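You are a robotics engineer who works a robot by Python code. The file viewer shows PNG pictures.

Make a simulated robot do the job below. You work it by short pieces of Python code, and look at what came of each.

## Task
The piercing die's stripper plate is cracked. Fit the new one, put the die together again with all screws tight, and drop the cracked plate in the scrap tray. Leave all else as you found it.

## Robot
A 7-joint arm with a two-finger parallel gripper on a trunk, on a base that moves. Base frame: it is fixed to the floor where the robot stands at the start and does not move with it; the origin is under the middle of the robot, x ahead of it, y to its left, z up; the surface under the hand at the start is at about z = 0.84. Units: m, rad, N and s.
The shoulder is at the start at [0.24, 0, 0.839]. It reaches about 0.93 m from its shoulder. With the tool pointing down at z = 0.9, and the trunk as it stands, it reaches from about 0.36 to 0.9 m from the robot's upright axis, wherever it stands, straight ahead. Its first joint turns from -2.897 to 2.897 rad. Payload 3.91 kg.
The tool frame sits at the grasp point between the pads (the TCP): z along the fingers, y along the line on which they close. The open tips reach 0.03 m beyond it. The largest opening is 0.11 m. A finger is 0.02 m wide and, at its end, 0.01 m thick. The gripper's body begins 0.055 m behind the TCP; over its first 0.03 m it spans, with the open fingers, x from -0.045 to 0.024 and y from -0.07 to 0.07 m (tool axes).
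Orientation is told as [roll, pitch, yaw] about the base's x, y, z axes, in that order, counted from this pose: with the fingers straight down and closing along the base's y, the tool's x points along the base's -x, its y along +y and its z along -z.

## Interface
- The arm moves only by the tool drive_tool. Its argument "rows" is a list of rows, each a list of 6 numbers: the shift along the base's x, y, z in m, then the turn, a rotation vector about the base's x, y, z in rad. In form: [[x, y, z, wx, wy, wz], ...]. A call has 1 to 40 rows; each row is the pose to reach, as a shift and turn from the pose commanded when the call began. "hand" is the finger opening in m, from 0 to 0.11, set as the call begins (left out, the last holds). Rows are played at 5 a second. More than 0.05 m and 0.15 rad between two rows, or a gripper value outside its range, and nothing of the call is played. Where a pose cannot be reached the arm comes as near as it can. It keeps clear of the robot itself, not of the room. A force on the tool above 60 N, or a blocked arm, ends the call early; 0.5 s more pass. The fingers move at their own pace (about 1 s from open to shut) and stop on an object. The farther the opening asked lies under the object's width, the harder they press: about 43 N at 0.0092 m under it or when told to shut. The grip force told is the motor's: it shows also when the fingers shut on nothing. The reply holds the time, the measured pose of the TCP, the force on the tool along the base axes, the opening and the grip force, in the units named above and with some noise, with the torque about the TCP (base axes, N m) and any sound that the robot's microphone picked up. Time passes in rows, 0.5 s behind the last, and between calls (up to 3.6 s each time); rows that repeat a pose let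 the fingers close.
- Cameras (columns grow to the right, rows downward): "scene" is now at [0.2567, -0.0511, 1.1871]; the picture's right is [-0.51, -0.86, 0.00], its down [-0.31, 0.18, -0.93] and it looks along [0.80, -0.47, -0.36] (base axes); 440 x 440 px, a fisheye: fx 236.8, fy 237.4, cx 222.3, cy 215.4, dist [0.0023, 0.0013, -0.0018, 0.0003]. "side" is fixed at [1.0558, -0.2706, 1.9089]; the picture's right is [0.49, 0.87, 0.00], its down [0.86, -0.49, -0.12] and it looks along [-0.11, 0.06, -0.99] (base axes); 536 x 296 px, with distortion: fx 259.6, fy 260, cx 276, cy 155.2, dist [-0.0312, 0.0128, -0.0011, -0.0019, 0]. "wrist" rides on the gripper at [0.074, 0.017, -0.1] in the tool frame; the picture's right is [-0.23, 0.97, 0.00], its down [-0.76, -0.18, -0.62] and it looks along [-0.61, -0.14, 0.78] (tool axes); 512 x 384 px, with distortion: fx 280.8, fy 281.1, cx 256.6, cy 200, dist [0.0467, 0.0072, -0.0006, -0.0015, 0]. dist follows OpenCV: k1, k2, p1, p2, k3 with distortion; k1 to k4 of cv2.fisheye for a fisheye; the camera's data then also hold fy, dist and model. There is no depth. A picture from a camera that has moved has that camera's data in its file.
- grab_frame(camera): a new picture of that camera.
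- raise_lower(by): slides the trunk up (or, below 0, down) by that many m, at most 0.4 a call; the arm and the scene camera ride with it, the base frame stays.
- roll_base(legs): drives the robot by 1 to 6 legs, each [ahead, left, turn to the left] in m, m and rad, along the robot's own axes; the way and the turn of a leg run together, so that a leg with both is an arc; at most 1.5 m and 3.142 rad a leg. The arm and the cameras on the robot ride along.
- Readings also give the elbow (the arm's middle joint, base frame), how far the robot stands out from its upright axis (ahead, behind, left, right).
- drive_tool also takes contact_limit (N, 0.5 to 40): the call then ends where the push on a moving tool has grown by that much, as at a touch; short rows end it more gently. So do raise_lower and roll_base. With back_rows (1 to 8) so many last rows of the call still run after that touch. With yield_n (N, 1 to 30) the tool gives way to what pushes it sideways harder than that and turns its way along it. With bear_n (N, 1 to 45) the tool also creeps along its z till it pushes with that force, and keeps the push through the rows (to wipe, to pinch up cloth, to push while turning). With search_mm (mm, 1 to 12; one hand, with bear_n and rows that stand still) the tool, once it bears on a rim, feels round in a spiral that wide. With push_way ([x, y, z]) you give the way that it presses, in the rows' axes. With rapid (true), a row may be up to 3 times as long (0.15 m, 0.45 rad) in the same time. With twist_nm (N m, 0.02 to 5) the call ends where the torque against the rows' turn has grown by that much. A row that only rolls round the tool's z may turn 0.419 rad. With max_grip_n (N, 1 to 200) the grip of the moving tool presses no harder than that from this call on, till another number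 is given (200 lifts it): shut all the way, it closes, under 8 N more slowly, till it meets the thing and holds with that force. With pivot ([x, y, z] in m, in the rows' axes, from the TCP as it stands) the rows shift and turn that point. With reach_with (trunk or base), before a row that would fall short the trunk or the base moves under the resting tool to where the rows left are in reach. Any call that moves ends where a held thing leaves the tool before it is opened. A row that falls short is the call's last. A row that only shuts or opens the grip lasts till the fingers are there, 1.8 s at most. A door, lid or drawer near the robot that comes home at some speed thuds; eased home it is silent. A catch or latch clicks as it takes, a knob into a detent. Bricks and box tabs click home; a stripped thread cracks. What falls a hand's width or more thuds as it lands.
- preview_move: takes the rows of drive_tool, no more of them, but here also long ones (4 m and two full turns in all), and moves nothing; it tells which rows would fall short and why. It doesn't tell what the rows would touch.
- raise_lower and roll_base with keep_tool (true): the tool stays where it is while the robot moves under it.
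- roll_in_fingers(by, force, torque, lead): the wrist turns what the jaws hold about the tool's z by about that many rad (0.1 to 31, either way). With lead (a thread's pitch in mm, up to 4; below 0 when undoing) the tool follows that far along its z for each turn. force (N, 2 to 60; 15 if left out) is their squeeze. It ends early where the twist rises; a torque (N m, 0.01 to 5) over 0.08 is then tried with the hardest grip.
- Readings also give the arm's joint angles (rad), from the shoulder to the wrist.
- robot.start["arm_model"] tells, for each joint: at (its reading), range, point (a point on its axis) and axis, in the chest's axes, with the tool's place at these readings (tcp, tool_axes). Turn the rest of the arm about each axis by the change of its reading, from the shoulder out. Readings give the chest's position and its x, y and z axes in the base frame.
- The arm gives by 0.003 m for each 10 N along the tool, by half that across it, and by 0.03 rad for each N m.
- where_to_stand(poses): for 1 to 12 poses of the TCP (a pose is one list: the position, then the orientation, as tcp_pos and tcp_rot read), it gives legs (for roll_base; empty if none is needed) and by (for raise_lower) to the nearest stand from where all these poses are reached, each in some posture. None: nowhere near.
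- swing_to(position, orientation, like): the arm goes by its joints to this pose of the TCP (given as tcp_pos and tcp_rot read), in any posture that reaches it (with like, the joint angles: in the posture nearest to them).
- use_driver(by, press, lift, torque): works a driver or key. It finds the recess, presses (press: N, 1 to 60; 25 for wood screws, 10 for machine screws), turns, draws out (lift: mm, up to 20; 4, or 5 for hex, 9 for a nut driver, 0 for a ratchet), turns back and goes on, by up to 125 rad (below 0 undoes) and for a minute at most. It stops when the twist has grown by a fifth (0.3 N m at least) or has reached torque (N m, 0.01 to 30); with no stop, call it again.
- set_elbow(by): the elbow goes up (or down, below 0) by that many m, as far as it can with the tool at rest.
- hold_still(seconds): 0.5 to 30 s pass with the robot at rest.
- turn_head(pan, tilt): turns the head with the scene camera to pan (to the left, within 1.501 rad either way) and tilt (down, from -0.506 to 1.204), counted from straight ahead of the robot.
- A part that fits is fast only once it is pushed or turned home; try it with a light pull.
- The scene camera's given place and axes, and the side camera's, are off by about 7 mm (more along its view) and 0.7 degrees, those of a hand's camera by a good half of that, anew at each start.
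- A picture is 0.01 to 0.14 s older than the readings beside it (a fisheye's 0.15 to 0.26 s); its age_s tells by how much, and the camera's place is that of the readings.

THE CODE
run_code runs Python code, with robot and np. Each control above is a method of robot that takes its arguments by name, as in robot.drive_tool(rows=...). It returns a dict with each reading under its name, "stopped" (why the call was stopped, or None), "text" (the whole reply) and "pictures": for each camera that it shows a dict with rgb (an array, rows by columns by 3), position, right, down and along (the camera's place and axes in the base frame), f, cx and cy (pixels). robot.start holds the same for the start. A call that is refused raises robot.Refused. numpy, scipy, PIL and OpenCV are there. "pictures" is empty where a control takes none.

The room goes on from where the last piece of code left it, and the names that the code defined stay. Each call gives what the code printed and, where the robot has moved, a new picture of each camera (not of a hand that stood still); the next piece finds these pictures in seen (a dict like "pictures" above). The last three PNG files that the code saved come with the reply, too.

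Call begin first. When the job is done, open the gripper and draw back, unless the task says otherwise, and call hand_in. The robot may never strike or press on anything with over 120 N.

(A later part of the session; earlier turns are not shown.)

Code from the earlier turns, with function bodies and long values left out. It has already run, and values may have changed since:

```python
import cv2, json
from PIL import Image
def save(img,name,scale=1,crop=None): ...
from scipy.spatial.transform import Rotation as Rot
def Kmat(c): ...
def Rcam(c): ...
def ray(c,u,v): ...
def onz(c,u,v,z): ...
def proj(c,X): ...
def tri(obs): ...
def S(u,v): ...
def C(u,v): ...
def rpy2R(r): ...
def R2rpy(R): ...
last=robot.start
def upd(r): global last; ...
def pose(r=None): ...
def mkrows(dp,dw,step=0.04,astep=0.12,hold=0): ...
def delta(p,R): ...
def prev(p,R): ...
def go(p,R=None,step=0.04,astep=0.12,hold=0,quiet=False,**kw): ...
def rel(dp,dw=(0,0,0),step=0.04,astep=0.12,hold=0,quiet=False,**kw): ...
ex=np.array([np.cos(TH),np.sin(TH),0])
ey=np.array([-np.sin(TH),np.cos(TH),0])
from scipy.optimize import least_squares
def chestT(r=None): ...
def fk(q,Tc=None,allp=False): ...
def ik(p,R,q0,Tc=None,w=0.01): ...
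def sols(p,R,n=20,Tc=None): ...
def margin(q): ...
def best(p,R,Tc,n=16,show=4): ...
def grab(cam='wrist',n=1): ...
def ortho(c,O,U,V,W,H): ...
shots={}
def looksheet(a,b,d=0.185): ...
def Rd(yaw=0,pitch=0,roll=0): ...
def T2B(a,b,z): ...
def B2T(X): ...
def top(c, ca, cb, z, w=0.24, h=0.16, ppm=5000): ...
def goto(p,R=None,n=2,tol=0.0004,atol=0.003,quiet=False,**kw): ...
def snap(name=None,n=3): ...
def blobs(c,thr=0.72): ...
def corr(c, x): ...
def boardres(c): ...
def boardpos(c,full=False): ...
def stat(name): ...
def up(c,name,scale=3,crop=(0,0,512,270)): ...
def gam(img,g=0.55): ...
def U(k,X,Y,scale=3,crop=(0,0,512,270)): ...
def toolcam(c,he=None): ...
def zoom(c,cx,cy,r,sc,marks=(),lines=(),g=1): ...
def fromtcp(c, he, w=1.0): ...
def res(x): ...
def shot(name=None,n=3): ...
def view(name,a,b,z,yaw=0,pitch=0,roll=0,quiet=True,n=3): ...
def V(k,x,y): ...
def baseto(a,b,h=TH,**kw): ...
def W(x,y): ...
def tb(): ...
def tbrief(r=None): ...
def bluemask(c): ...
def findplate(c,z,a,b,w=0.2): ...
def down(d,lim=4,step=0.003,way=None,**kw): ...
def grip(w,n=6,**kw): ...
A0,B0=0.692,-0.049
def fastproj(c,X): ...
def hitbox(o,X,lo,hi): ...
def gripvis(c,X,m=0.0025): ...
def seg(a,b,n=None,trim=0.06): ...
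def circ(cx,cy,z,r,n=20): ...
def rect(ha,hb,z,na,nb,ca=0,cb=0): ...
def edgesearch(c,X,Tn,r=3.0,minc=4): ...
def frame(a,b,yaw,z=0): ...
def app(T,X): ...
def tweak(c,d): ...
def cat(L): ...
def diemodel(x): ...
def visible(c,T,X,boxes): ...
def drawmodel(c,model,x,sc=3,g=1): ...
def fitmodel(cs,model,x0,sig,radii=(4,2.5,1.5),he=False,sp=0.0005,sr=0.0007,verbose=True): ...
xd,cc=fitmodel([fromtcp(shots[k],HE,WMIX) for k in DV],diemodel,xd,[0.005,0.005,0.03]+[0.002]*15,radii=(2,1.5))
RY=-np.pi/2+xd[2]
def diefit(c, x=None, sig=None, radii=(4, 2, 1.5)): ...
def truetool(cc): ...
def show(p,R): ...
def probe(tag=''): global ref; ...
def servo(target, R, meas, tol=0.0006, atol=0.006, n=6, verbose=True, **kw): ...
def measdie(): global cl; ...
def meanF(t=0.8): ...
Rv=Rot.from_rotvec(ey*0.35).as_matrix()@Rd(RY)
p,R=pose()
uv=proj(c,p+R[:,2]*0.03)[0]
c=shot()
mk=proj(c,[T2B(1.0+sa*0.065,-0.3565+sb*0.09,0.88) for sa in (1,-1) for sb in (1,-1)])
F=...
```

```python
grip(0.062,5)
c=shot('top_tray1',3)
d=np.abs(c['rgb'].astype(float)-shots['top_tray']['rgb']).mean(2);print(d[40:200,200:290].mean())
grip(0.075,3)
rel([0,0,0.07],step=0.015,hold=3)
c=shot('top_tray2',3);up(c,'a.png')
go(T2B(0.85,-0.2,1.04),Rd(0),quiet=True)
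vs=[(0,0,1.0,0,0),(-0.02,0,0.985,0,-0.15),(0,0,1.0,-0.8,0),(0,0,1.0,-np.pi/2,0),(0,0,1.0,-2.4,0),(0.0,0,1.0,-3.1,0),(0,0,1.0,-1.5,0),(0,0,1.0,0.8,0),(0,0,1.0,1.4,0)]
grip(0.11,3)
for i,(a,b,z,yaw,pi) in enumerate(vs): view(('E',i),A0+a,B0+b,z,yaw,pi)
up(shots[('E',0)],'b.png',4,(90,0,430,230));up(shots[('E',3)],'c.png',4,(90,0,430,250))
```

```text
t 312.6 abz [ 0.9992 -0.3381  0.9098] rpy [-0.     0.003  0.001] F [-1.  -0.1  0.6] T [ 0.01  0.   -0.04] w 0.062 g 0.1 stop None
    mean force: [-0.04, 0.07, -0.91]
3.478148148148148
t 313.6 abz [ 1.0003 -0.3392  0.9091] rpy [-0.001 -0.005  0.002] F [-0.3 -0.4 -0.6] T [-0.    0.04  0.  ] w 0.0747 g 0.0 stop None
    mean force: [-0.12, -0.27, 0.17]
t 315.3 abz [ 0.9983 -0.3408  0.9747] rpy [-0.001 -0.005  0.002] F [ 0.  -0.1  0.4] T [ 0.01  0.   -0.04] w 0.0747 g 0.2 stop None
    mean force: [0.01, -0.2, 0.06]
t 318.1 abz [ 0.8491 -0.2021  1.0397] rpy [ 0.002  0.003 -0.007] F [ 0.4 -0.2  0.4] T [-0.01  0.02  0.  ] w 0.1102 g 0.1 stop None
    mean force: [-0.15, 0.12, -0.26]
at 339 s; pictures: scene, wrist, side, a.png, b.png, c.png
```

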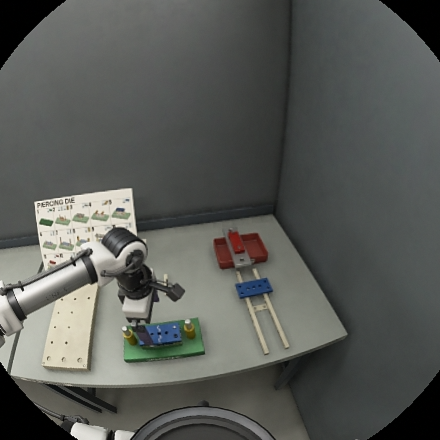

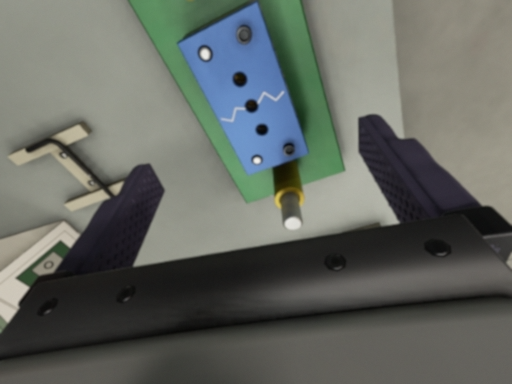

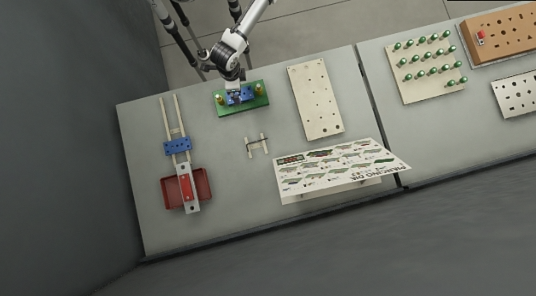

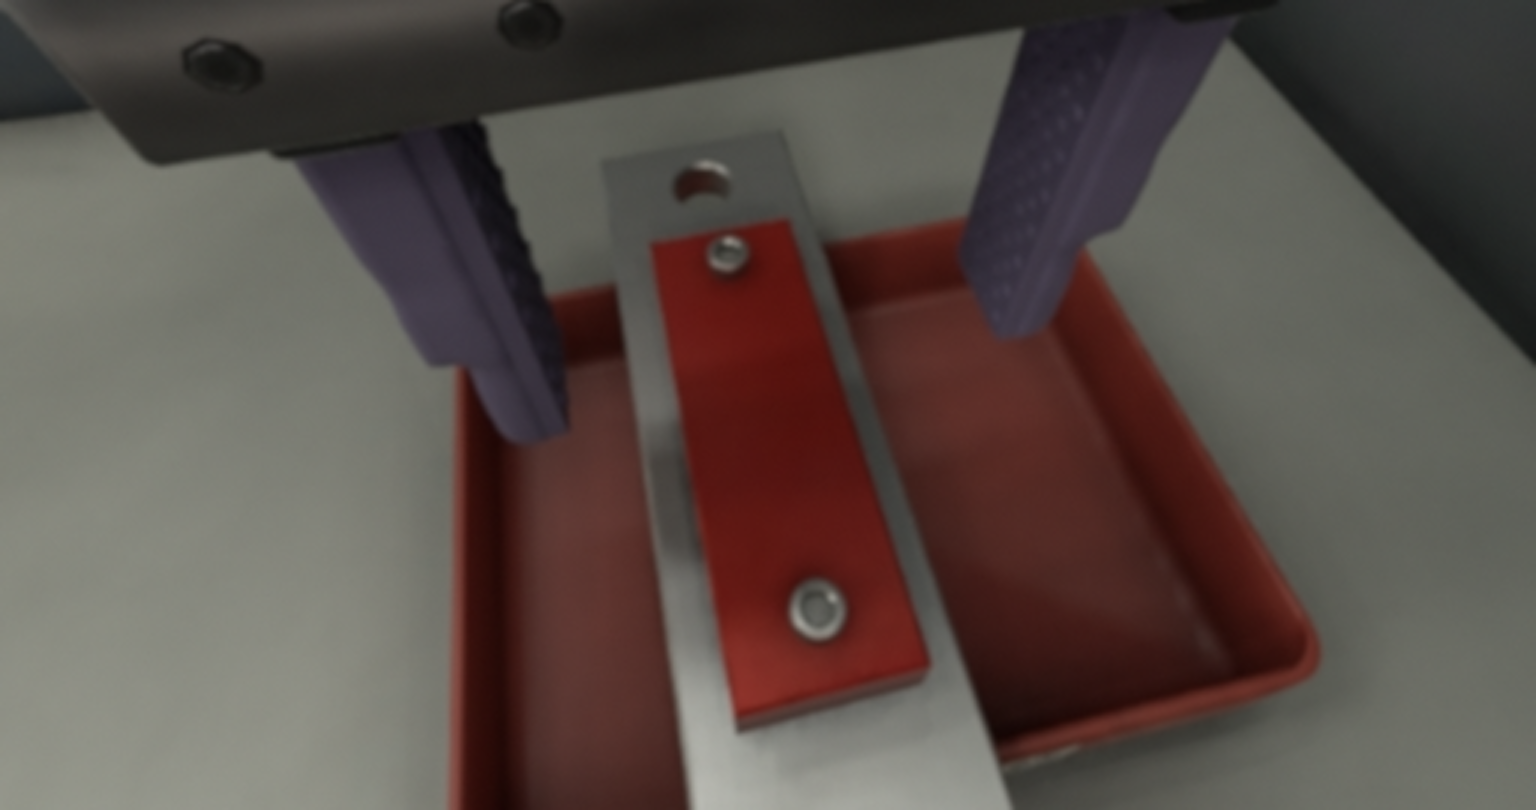

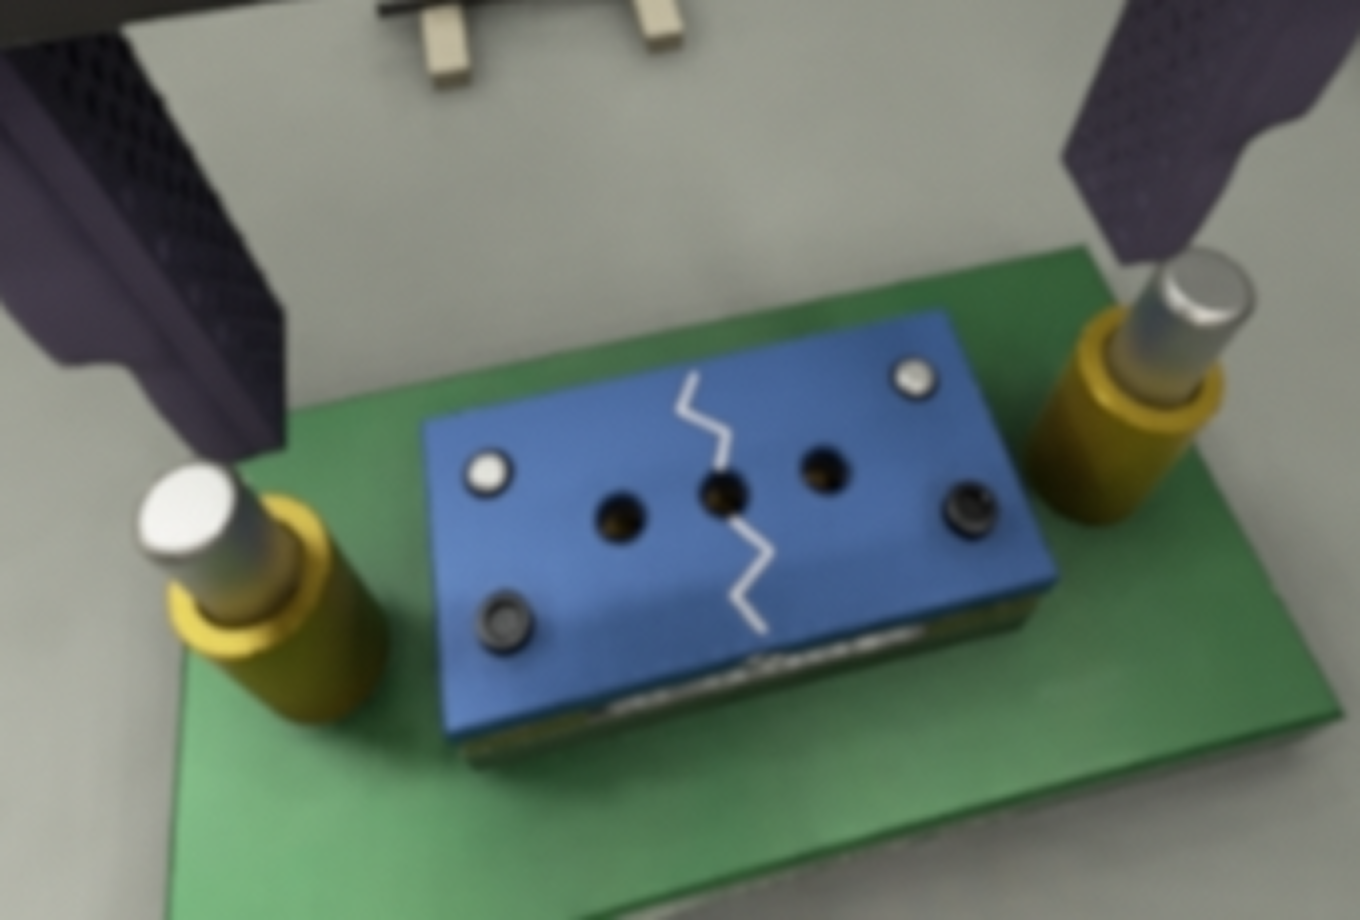

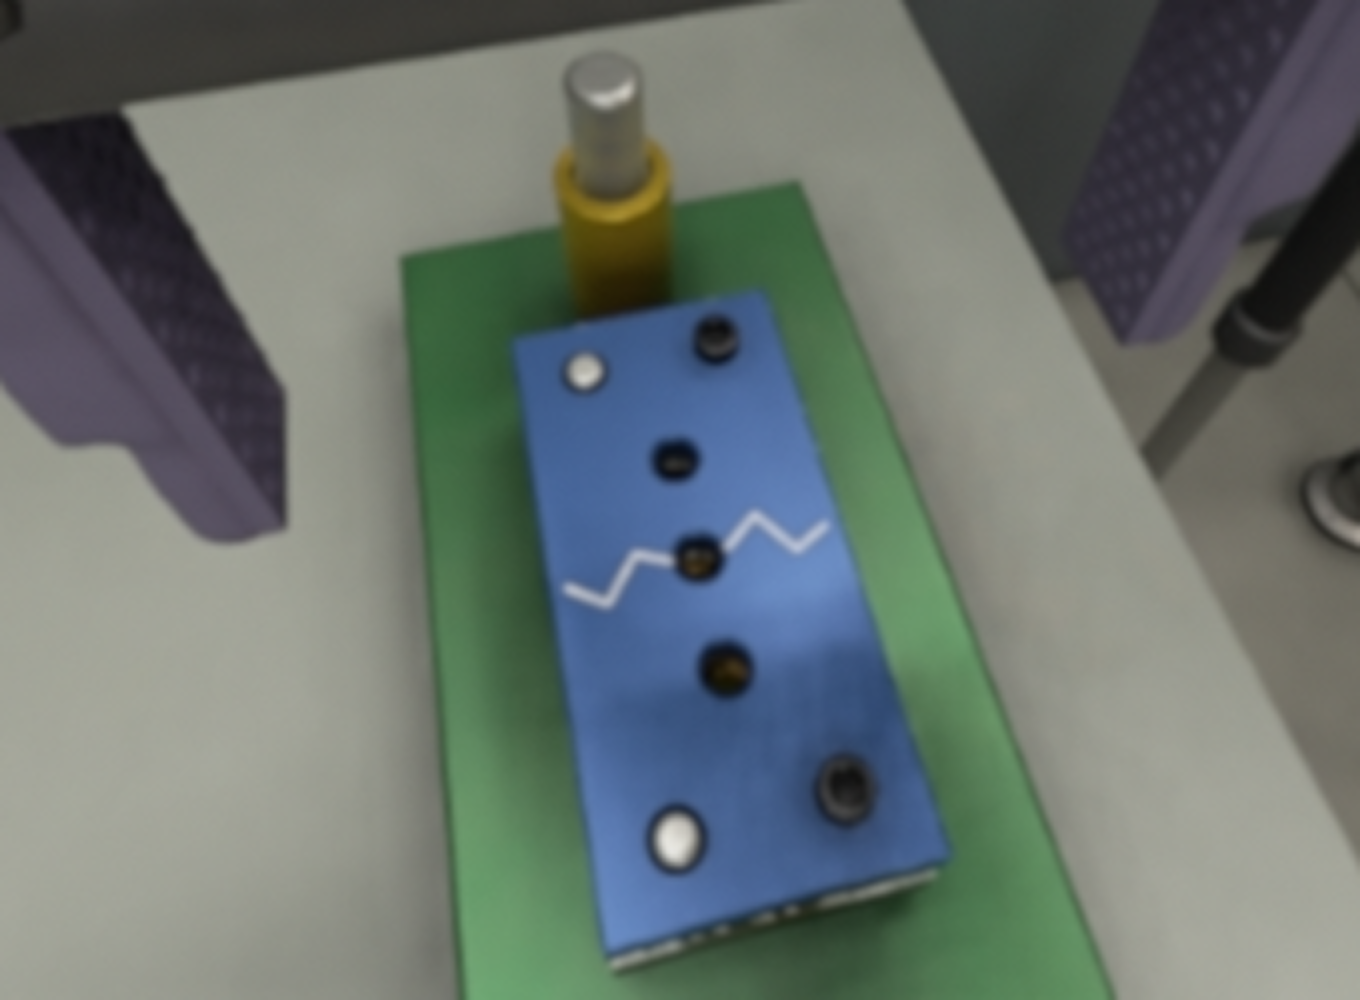

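```python
LN='a b yaw pA pB pz hB hr da db dr dz sr sz s1a s1b s2a s2b bA bB bz PB Pz Pr Sz Sr pa pb pyaw'.split()
def lowmodel(x,plate=True,screws=(True,True)):
    a,b,yaw,pA,pB,pz,hB,hr,da,db,dr,dz,sr,sz,s1a,s1b,s2a,s2b,bA,bB,bz,PB,Pz,Pr,Sz,Sr,pa,pb,pyaw=x
    L=[]
    if plate:
        X,Tn=cat(rect(pA,pB,pz,16,32)+[circ(0,k*hB,pz,hr,16) for k in (-1,0,1)]+[circ(da,k*db,pz,dr,16) for k in (-1,1)])
        Rz=Rot.from_euler('z',pyaw).as_matrix();L.append((X@Rz.T+[pa,pb,0],Tn@Rz.T))
    if screws[0]: L.append(circ(s1a,s1b,sz,sr))
    if screws[1]: L.append(circ(s2a,s2b,sz,sr))
    L+=rect(bA,bB,bz,20,40)+[circ(0,k*PB,Pz,Pr) for k in (1,-1)]+[circ(0,k*PB,Sz,Sr,24) for k in (1,-1)]
    X,Tn=cat(L);e=0.0006
    boxes=[([-pA+e,-pB+e,0.86],[pA-e,pB-e,(pz if plate else 0.887)-e])]+[([-0.007,k*PB-0.007,0.86],[0.007,k*PB+0.007,Pz-0.002]) for k in (1,-1)]+[([-0.011,k*PB-0.011,0.86],[0.011,k*PB+0.011,Sz-0.003]) for k in (1,-1)]
    return frame(a,b,yaw),X,Tn,boxes
x0=[xd[0],xd[1],xd[2],0.0278,0.0543,0.898,0.0198,0.0044,0.014,0.0427,0.0042,0.899,0.0048,0.904,-0.014,0.0427,-0.014,-0.0427,0.0541,0.1087,0.866,0.0823,0.9439,0.0065,0.917,0.0125,0,0,0]
sig=[0.003,0.003,0.02]+[0.002]*23+[0.001,0.001,0.005];sig[11]=0
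EV=[k for k in shots if k[0]=='E']
xl,cc=fitmodel([shots[k] for k in EV],lowmodel,x0,sig,radii=(4,2.5,1.5,1.5),verbose=False)
print(dict(zip(LN,np.round(xl,4))))
for i,j in enumerate((0,3)): Image.fromarray(drawmodel(cc[j],lowmodel,xl,5)[150:1250,500:2200]).save(f's{i}.png')
```

```text
{'a': np.float64(0.6925), 'b': np.float64(-0.05), 'yaw': np.float64(0.0019), 'pA': np.float64(0.0276), 'pB': np.float64(0.0546), 'pz': np.float64(0.8999), 'hB': np.float64(0.02), 'hr': np.float64(0.0046), 'da': np.float64(0.014), 'db': np.float64(0.043), 'dr': np.float64(0.0032), 'dz': np.float64(0.899), 'sr': np.float64(0.0053), 'sz': np.float64(0.902), 's1a': np.float64(-0.014), 's1b': np.float64(0.0426), 's2a': np.float64(-0.0139), 's2b': np.float64(-0.0431), 'bA': np.float64(0.0536), 'bB': np.float64(0.1077), 'bz': np.float64(0.8674), 'PB': np.float64(0.0818), 'Pz': np.float64(0.945), 'Pr': np.float64(0.0065), 'Sz': np.float64(0.9152), 'Sr': np.float64(0.0127), 'pa': np.float64(-0.0), 'pb': np.float64(-0.0001), 'pyaw': np.float64(0.0006)}
at 339 s; pictures: s0.png, s1.png
```

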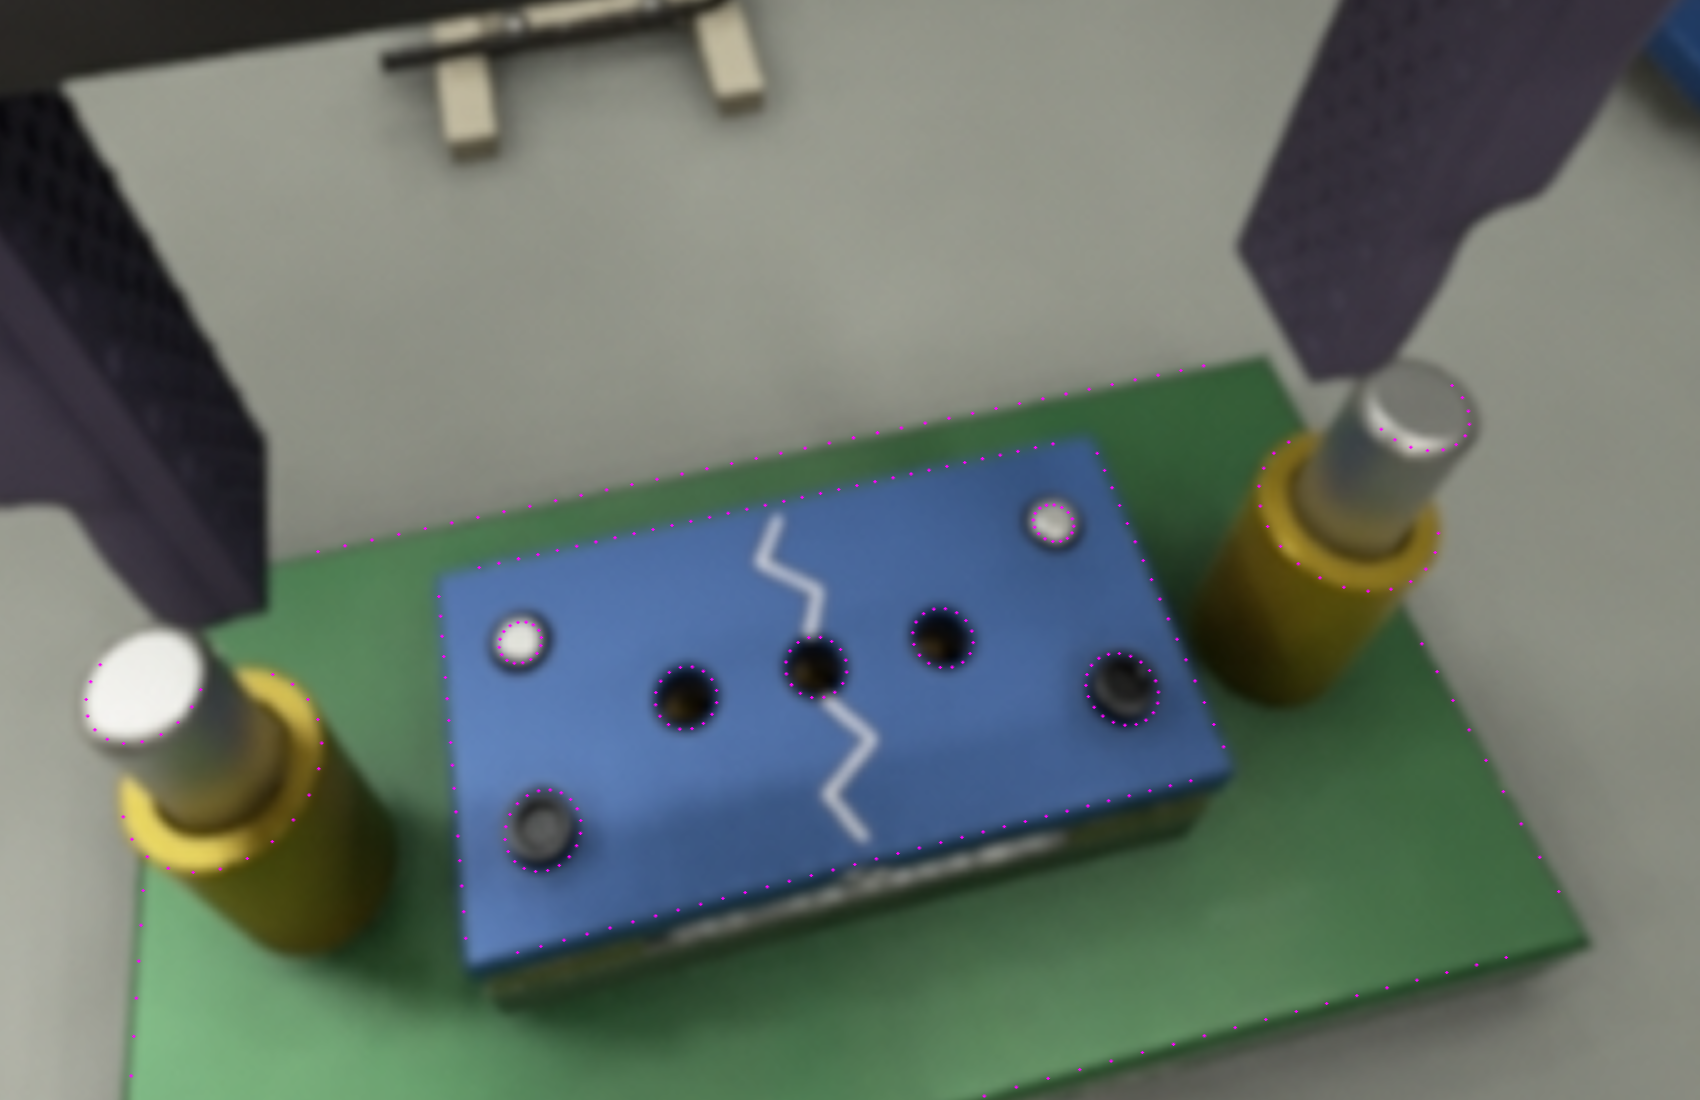

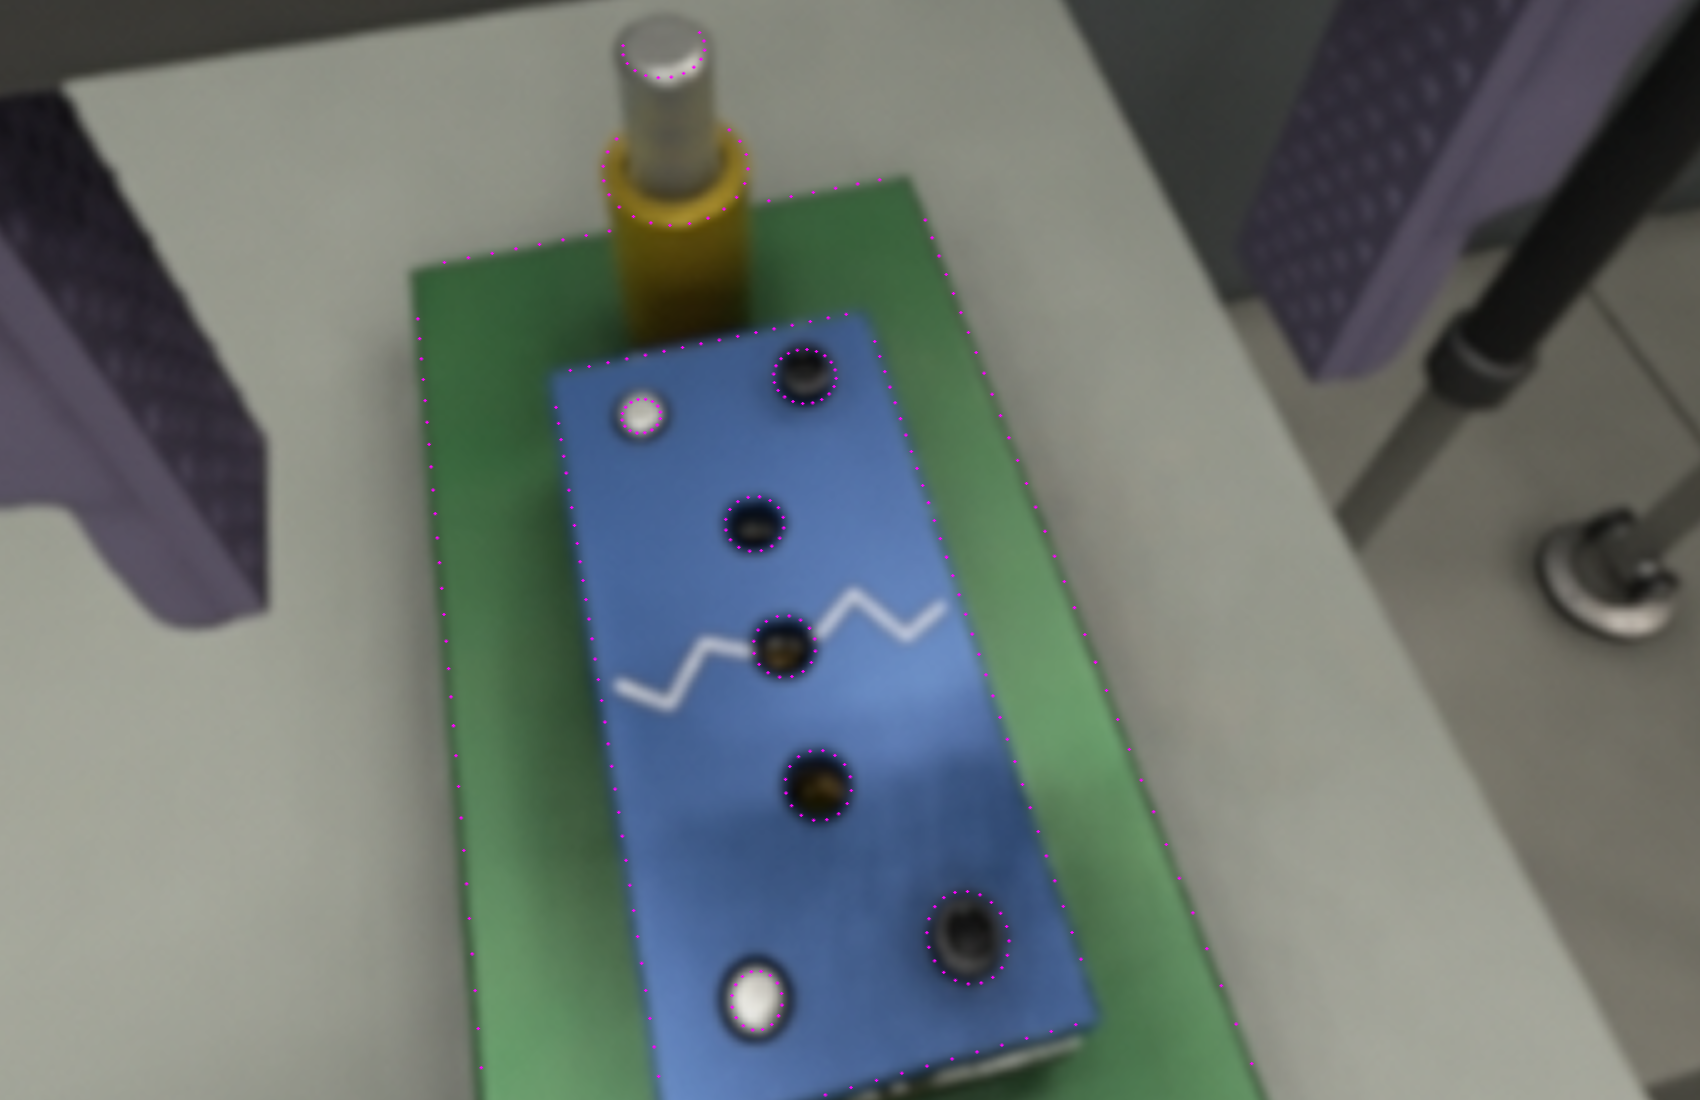

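```python
SCR={'L':B2T(app(frame(*xl[:3]),np.array([[-0.014,0.043,0.906]]))[0]),'R':B2T(app(frame(*xl[:3]),np.array([[-0.014,-0.043,0.906]]))[0])};print(SCR)
go(T2B(0.80,-0.04,1.02),Rd(0.6),quiet=True)
for i,(a,b,z,yaw,pi) in enumerate([(0.89,-0.03,0.94,0.9,0),(0.885,-0.03,0.93,0,0),(0.89,-0.03,0.93,-0.8,0),(0.89,-0.03,0.93,-1.57,0),(0.89,-0.03,0.94,-2.3,0)]): view(('K',i),a,b,z,yaw,pi)
go(T2B(0.89,-0.04,0.96),Rd(-np.pi/2),quiet=True)
def ridge(c,X,Tn,r=7):
    uv=fastproj(c,X);t=fastproj(c,X+Tn*1e-4)-uv;t/=np.linalg.norm(t,axis=1)[:,None];n=np.c_[-t[:,1],t[:,0]]
    s=np.arange(-r,r+.01,0.25);g=c['rgb'].astype(np.float32).mean(2)
    Q=uv[:,None]+s[None,:,None]*n[:,None]
    pr=cv2.remap(g,Q[...,0].astype(np.float32),Q[...,1].astype(np.float32),cv2.INTER_CUBIC)
    out=np.zeros(len(X));W_=np.zeros(len(X));ok=np.zeros(len(X),bool)
    for i,p_ in enumerate(pr):
        j=np.argmin(p_+0.3*s**2);lo=p_[j];e=[]
        for sg in (-1,1):
            side=p_[j::sg];hi=side.max()
            if hi<lo*1.5+12: break
            th=lo+0.55*(hi-lo);k=np.argmax(side>th);f=(th-side[k-1])/(side[k]-side[k-1]);e.append(s[j]+sg*0.25*(k-1+f))
        if len(e)==2: out[i]=np.mean(e);W_[i]=e[1]-e[0];ok[i]=True
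    return uv+out[:,None]*n,n,ok,W_
KL,KS=0.0905,0.0350
def keypts(T,KL=KL,KS=KS):
    # key frame: origin at the corner of the two axes, z along the long leg, x along the short leg
    X,Tn=cat([seg([0,0,0.014],[0,0,KL-0.003],30,0),seg([0.014,0,0],[KS-0.003,0,0],10,0)])
    return app(T,X),Tn@T[:3,:3].T
def keyends(T,KL=KL,KS=KS): return app(T,np.array([[0,0,KL],[KS,0,0]])),np.array([T[:3,2],T[:3,0]])
def moveT(T,y):
    T2=T.copy();T2[:3,3]+=y[:3];T2[:3,:3]=Rot.from_rotvec(y[3:6]).as_matrix()@T[:3,:3];return T2
def endsearch(c,X,D,r=5):
    uv=fastproj(c,X);t=fastproj(c,X+D*1e-4)-uv;t/=np.linalg.norm(t,axis=1)[:,None]
    s=np.arange(-r,r+.01,0.25);g=c['rgb'].astype(np.float32).mean(2);Q=uv[:,None]+s[None,:,None]*t[:,None]
    pr=cv2.remap(g,Q[...,0].astype(np.float32),Q[...,1].astype(np.float32),cv2.INTER_CUBIC);out=[];ok=[]
    for p_ in pr:
        lo=p_[:8].mean();hi=p_[-8:].mean();th=(lo+hi)/2;k=np.argmax(p_>th)
        ok.append(hi>lo*1.5+12 and k>0);out.append(s[k]-0.25*(p_[k]-th)/(p_[k]-p_[k-1]+1e-9))
    return uv+np.array(out)[:,None]*t,t,np.array(ok)
def fitkey(cs,T0_,sig=(0.005,)*3+(0.1,)*3,lens=False,it=3,r=8,verbose=True):
    sig=np.array(list(sig)+[0.003*lens]*2);y=np.zeros(8+3*len(cs))
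    for _ in range(it):
        yy=y[:8]*sig;T=moveT(T0_,yy);X,Tn=keypts(T,KL+yy[6],KS+yy[7]);E,D=keyends(T,KL+yy[6],KS+yy[7]);dat=[]
        for i,c in enumerate(cs):
            c=tweak(c,y[8+3*i:11+3*i]*0.0005)
            q,n,ok,W_=ridge(c,X,Tn,r);ok&=gripvis(c,X,0.004);qe,te,oke=endsearch(c,E,D);oke&=gripvis(c,E,0.004)
            # the far rim of the end face stands out beyond the middle of the end
            v=E-np.array(c['position']);v/=np.linalg.norm(v,axis=1)[:,None];cs_=np.abs((v*D).sum(1));ext=0.0022*cs_/np.sqrt(1-cs_**2)
            dat.append((q,n,ok,qe,te,oke,ext,W_*np.linalg.norm(X-np.array(c['position']),axis=1)/281))
        def f(y):
            yy=y[:8]*sig;T=moveT(T0_,yy);X,_=keypts(T,KL+yy[6],KS+yy[7]);E,D=keyends(T,KL+yy[6],KS+yy[7]);e=[]
            for i,(c,(q,n,ok,qe,te,oke,ext,_)) in enumerate(zip(cs,dat)):
                c=tweak(c,y[8+3*i:11+3*i]*0.0005)
                e+=[((fastproj(c,X)-q)*n).sum(1)[ok]/0.5,((fastproj(c,E+D*ext[:,None])-qe)*te).sum(1)[oke]/0.4]
            e=np.concatenate(e);return np.r_[np.sign(e)*np.sqrt(2*(np.sqrt(1+e*e)-1)),y]
        s=least_squares(f,y);y=s.x
    yy=y[:8]*sig;T=moveT(T0_,yy)
    if verbose: print('key corner',B2T(T[:3,3]),'long',B2T(T[:3,2]),'short',B2T(T[:3,0]),'len',KL+yy[6],KS+yy[7],'n',[(int(d[2].sum()),int(d[5].sum())) for d in dat],'w',np.round([np.median(d[7][d[2]])*1000 for d in dat],1),'cost %.2f'%(2*s.cost/len(s.fun)))
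    return T
def mkT(o,zax,xax):
    z=np.array(zax,float);z/=np.linalg.norm(z);x=np.array(xax,float);x-=z*(x@z);x/=np.linalg.norm(x);T=np.eye(4);T[:3,:3]=np.c_[x,np.cross(z,x),z];T[:3,3]=o;return T
KV=[k for k in shots if k[0]=='K']
TK=fitkey([shots[k] for k in KV],mkT(T2B(0.886,-0.0765,0.8535),ey,ex),lens=True)
TKrest=TK.copy()
for pi in (0.5,0.6,0.7,0.78):
    print(pi,prev(T2B(0.886,-0.06,0.875),Rd(-np.pi/2,pi)))
```

```text
{'L': array([ 0.6784, -0.0071,  0.906 ]), 'R': array([ 0.6786, -0.0931,  0.906 ])}
key corner [ 0.8883 -0.0778  0.8522] long [-0.0329  0.9993  0.0175] short [0.9979 0.0319 0.0565] len 0.09165284056760602 0.03238929975158928 n [(39, 2), (39, 2), (40, 2), (39, 2), (40, 2)] w [6.2 5.5 6.1 5.7 3.1] cost 0.70
0.5 every row is in reach
0.6 every row is in reach
0.7 every row is in reach
0.78 every row is in reach
at 353 s; pictures: scene, wrist, side
```

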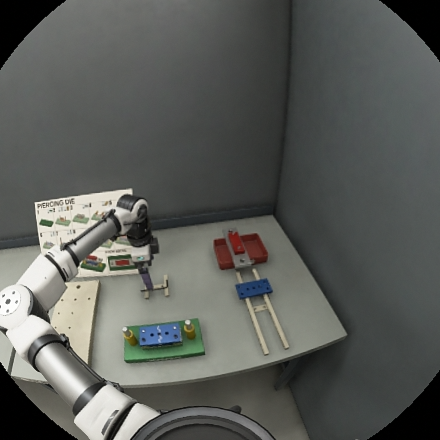

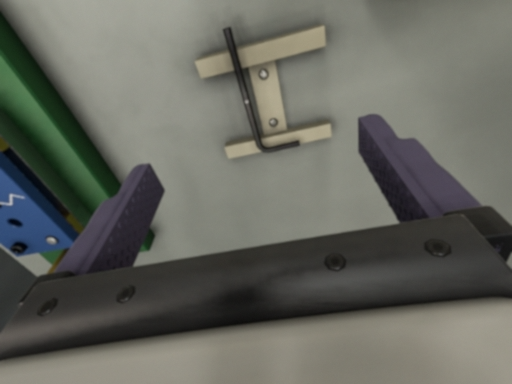

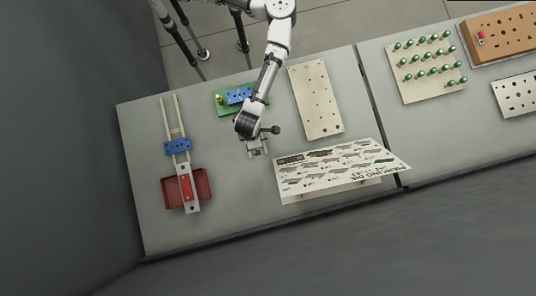

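```python
def keyzoom(c,T,sc=5,r=(70,70),g=0.7,cen=None):
    L=proj(c,app(T,np.array([[0,0,KL],[0,0,KL/2],[0,0,0],[KS,0,0]])));m=(L.max(0)+L.min(0))/2 if cen is None else cen
    return zoom(c,m[0],m[1],r,sc,lines=[L],g=g)
KL,KS=0.0915,0.0325
ims=[keyzoom(shots[k],TK,3.5,(75,75)) for k in KV];ims.append(ims[0]*0)
Image.fromarray(np.vstack([np.hstack(ims[:3]),np.hstack(ims[3:])])).save('a.png')
TK=fitkey([shots[k] for k in KV[:4]],TK,lens=True)
TK=fitkey([shots[k] for k in KV[:4]],mkT(T2B(0.888,-0.0778,0.8535),ey,ex),sig=(0.005,0.005,0.005,1e-4,1e-4,0.1),lens=True)
```

```text
key corner [ 0.888  -0.0773  0.8528] long [-0.0334  0.9992  0.0196] short [0.9986 0.0326 0.0422] len 0.09151164679840779 0.03250370496613847 n [(39, 2), (39, 2), (40, 2), (39, 2)] w [6.2 5.5 6.1 5.7] cost 0.66
key corner [ 0.8878 -0.0772  0.8539] long [-0.0295  0.9996  0.    ] short [0.9996 0.0295 0.    ] len 0.09140483665303709 0.03272105783304808 n [(39, 2), (39, 2), (39, 2), (40, 2)] w [6.2 5.5 6.1 5.7] cost 0.76
at 353 s; pictures: a.png
```

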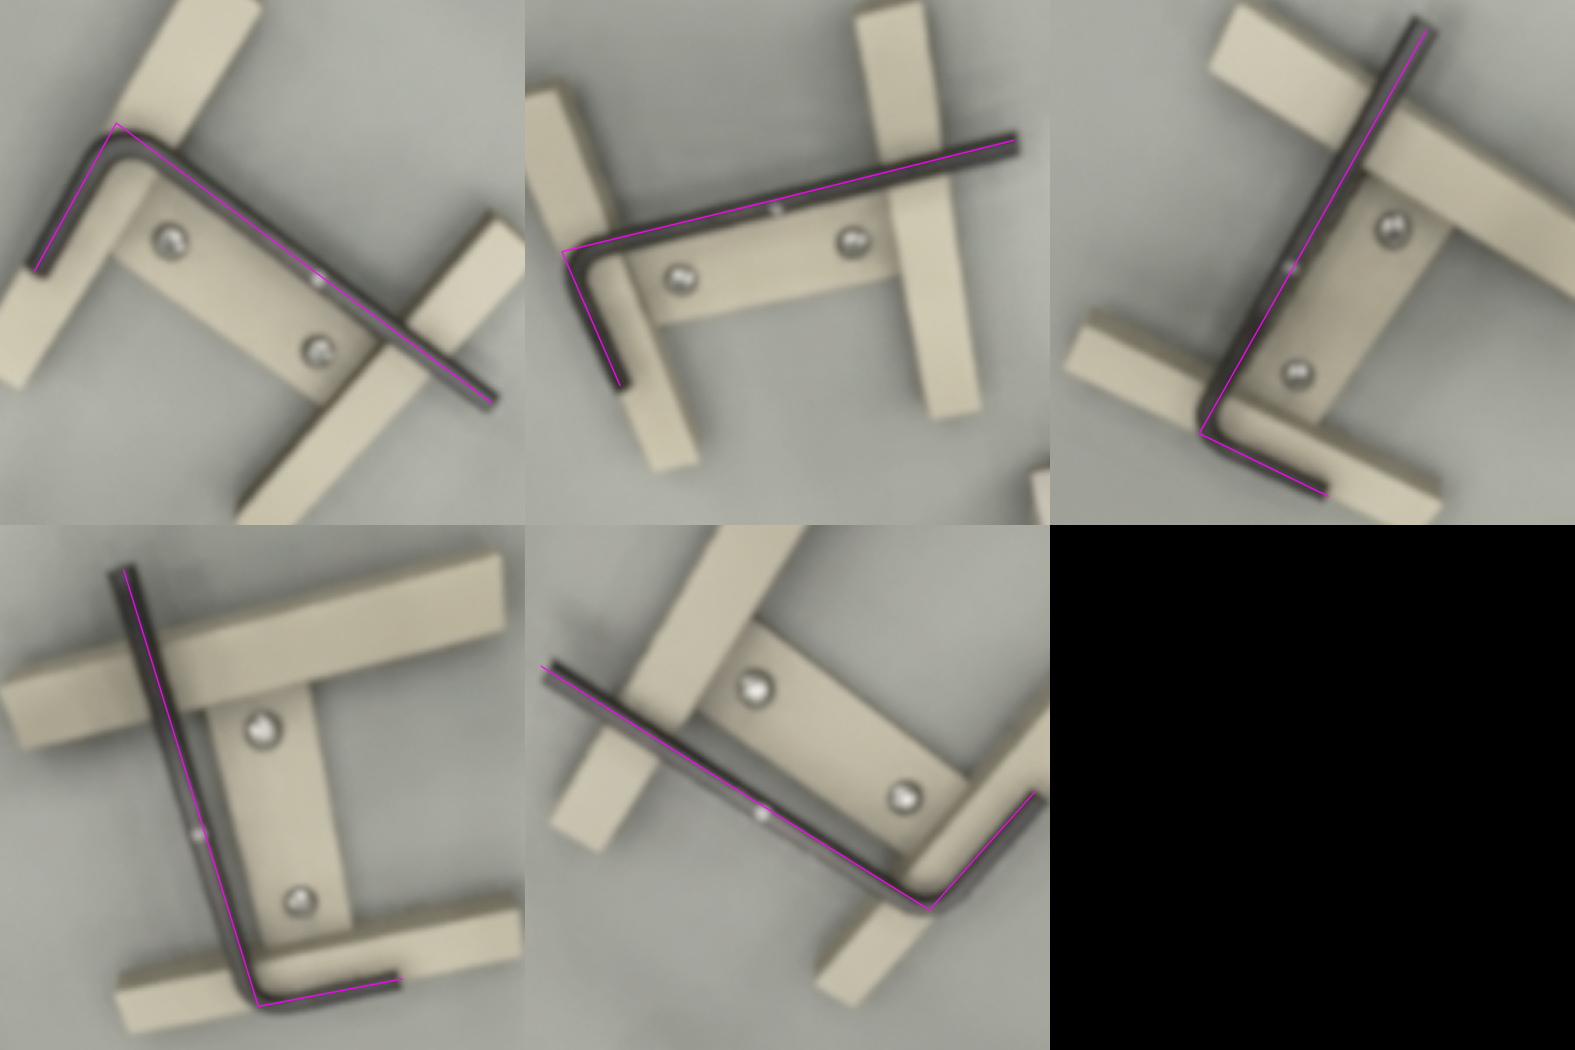

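```python
TKrest=TK.copy();KL,KS=0.0914,0.0327
kyaw=np.arctan2(-B2T(TK[:3,2])[0],B2T(TK[:3,2])[1]);print(kyaw)
Rk=Rd(-np.pi/2+kyaw,0.785)
gp=app(TK,np.array([[0,0,0.031]]))[0];gp[2]=0.8465
pk=gp-Rk@np.array([-0.01,0,0.03]);print(B2T(pk),B2T(Rk[:,2]),B2T(Rk[:,0]))
go(pk+[0,0,0.06],Rk,hand=0.024,astep=0.08,hold=1)
go(pk+[0,0,0.022],Rk,step=0.015,hold=3)
print(last['joint angles'],last['elbow'])
c=shot('kg0');Image.fromarray(keyzoom(c,TK,4,(160,130),cen=(256,130))[::-1,::-1].copy()).save('a.png')
```

```text
0.029538696954323075
[ 0.8873 -0.0603  0.8748] [-0.0209  0.7065 -0.7074] [-0.0209  0.7071  0.7068]
t 355.6 abz [ 0.8866 -0.0585  0.9352] rpy [-0.001  0.786 -1.542] F [-0.3 -0.3 -0.9] T [0.02 0.   0.  ] w 0.0237 g 0.1 stop None
t 356.9 abz [ 0.8881 -0.0621  0.8952] rpy [-0.006  0.782 -1.544] F [ 0.4 -0.9  0.4] T [ 0.01  0.   -0.01] w 0.0237 g 0.1 stop None
    mean force: [-0.02, -0.02, -0.26]
[-0.572, 1.766, 2.056, 1.611, -1.358, -1.758, 0.532] [0.6634, -0.1362, 1.204]
at 357 s; pictures: scene, wrist, side, a.png
```

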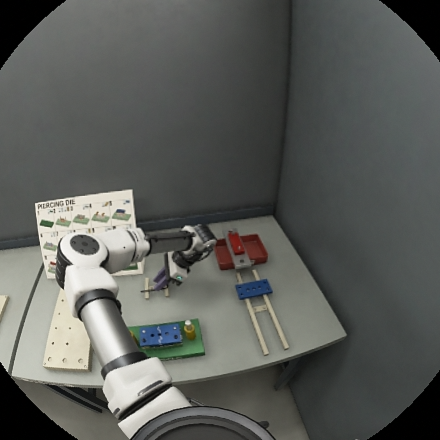

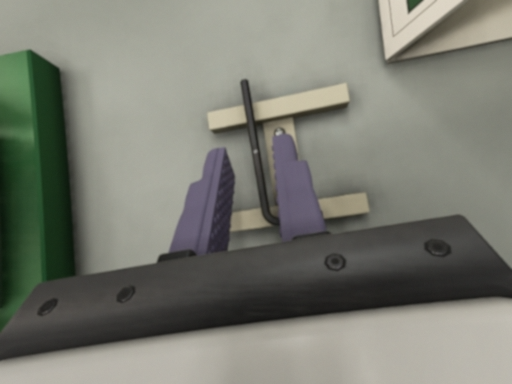

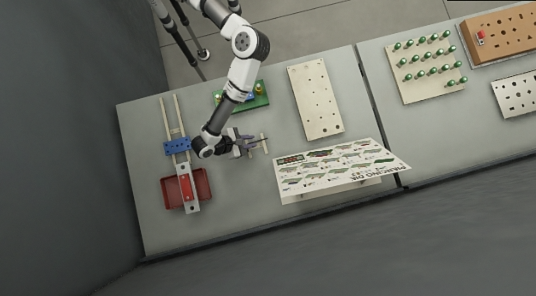

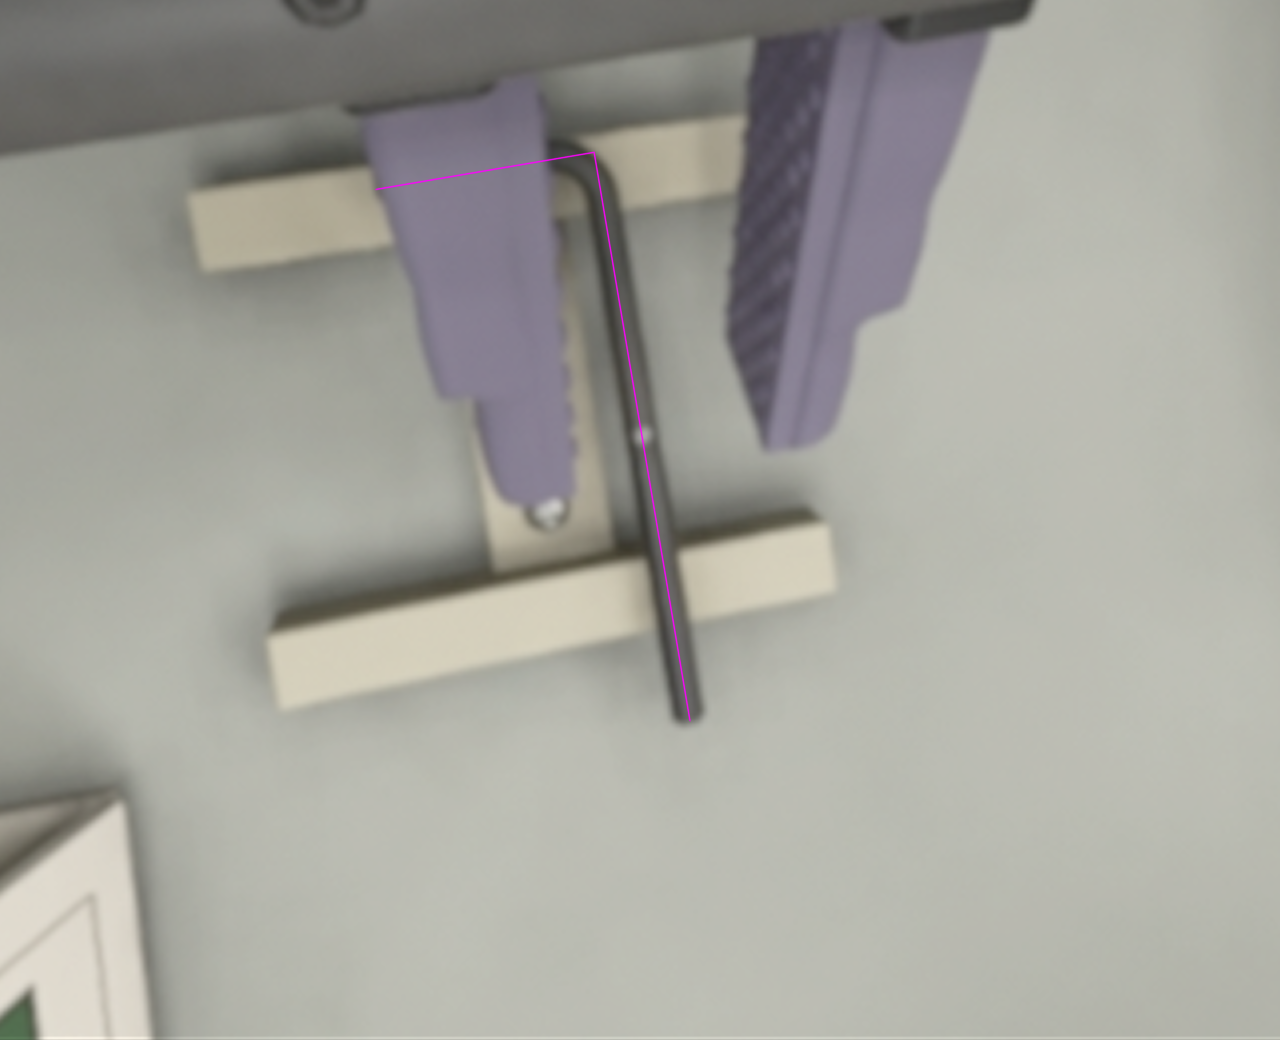

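```python
go(pk,Rk,step=0.003,hold=2,contact_limit=3)
c=shot('kg1')
T1=fitkey([c],TK,sig=(0.002,0.002,0.0005,1e-4,1e-4,0.005),r=9)
p,R=pose();print('key in tool',R.T@(app(T1,np.array([[0,0,0.031]]))[0]-p))
im0=keyzoom(c,T1,4,(100,130),cen=(256,130))[::-1,::-1].copy()
grip(0.0,8)
c=shot('kg2');im1=keyzoom(c,T1,4,(100,130),cen=(256,130))[::-1,::-1].copy()
Image.fromarray(np.hstack([im0,im1])).save('a.png')
```

```text
t 358.9 abz [ 0.8879 -0.0601  0.8748] rpy [-0.006  0.782 -1.544] F [-0.4 -0.  -0.7] T [-0.02 -0.   -0.01] w 0.0237 g 0.0 stop None
    mean force: [-0.08, -0.74, -0.03]
key corner [ 0.89   -0.078   0.8538] long [-0.0486  0.9988  0.    ] short [0.9988 0.0486 0.    ] len 0.0914 0.0327 n [(28, 1)] w [2.6] cost 1.70
key in tool [-0.0056  0.0011  0.024 ]
t 361.1 abz [ 0.8878 -0.06    0.8747] rpy [ 0.008  0.781 -1.537] F [-0.6  0.4  0.1] T [-0.03 -0.01 -0.06] w 0.0048 g 42.6 stop None
    mean force: [-0.13, 0.1, -0.03]
at 361 s; pictures: scene, wrist, side, a.png
```

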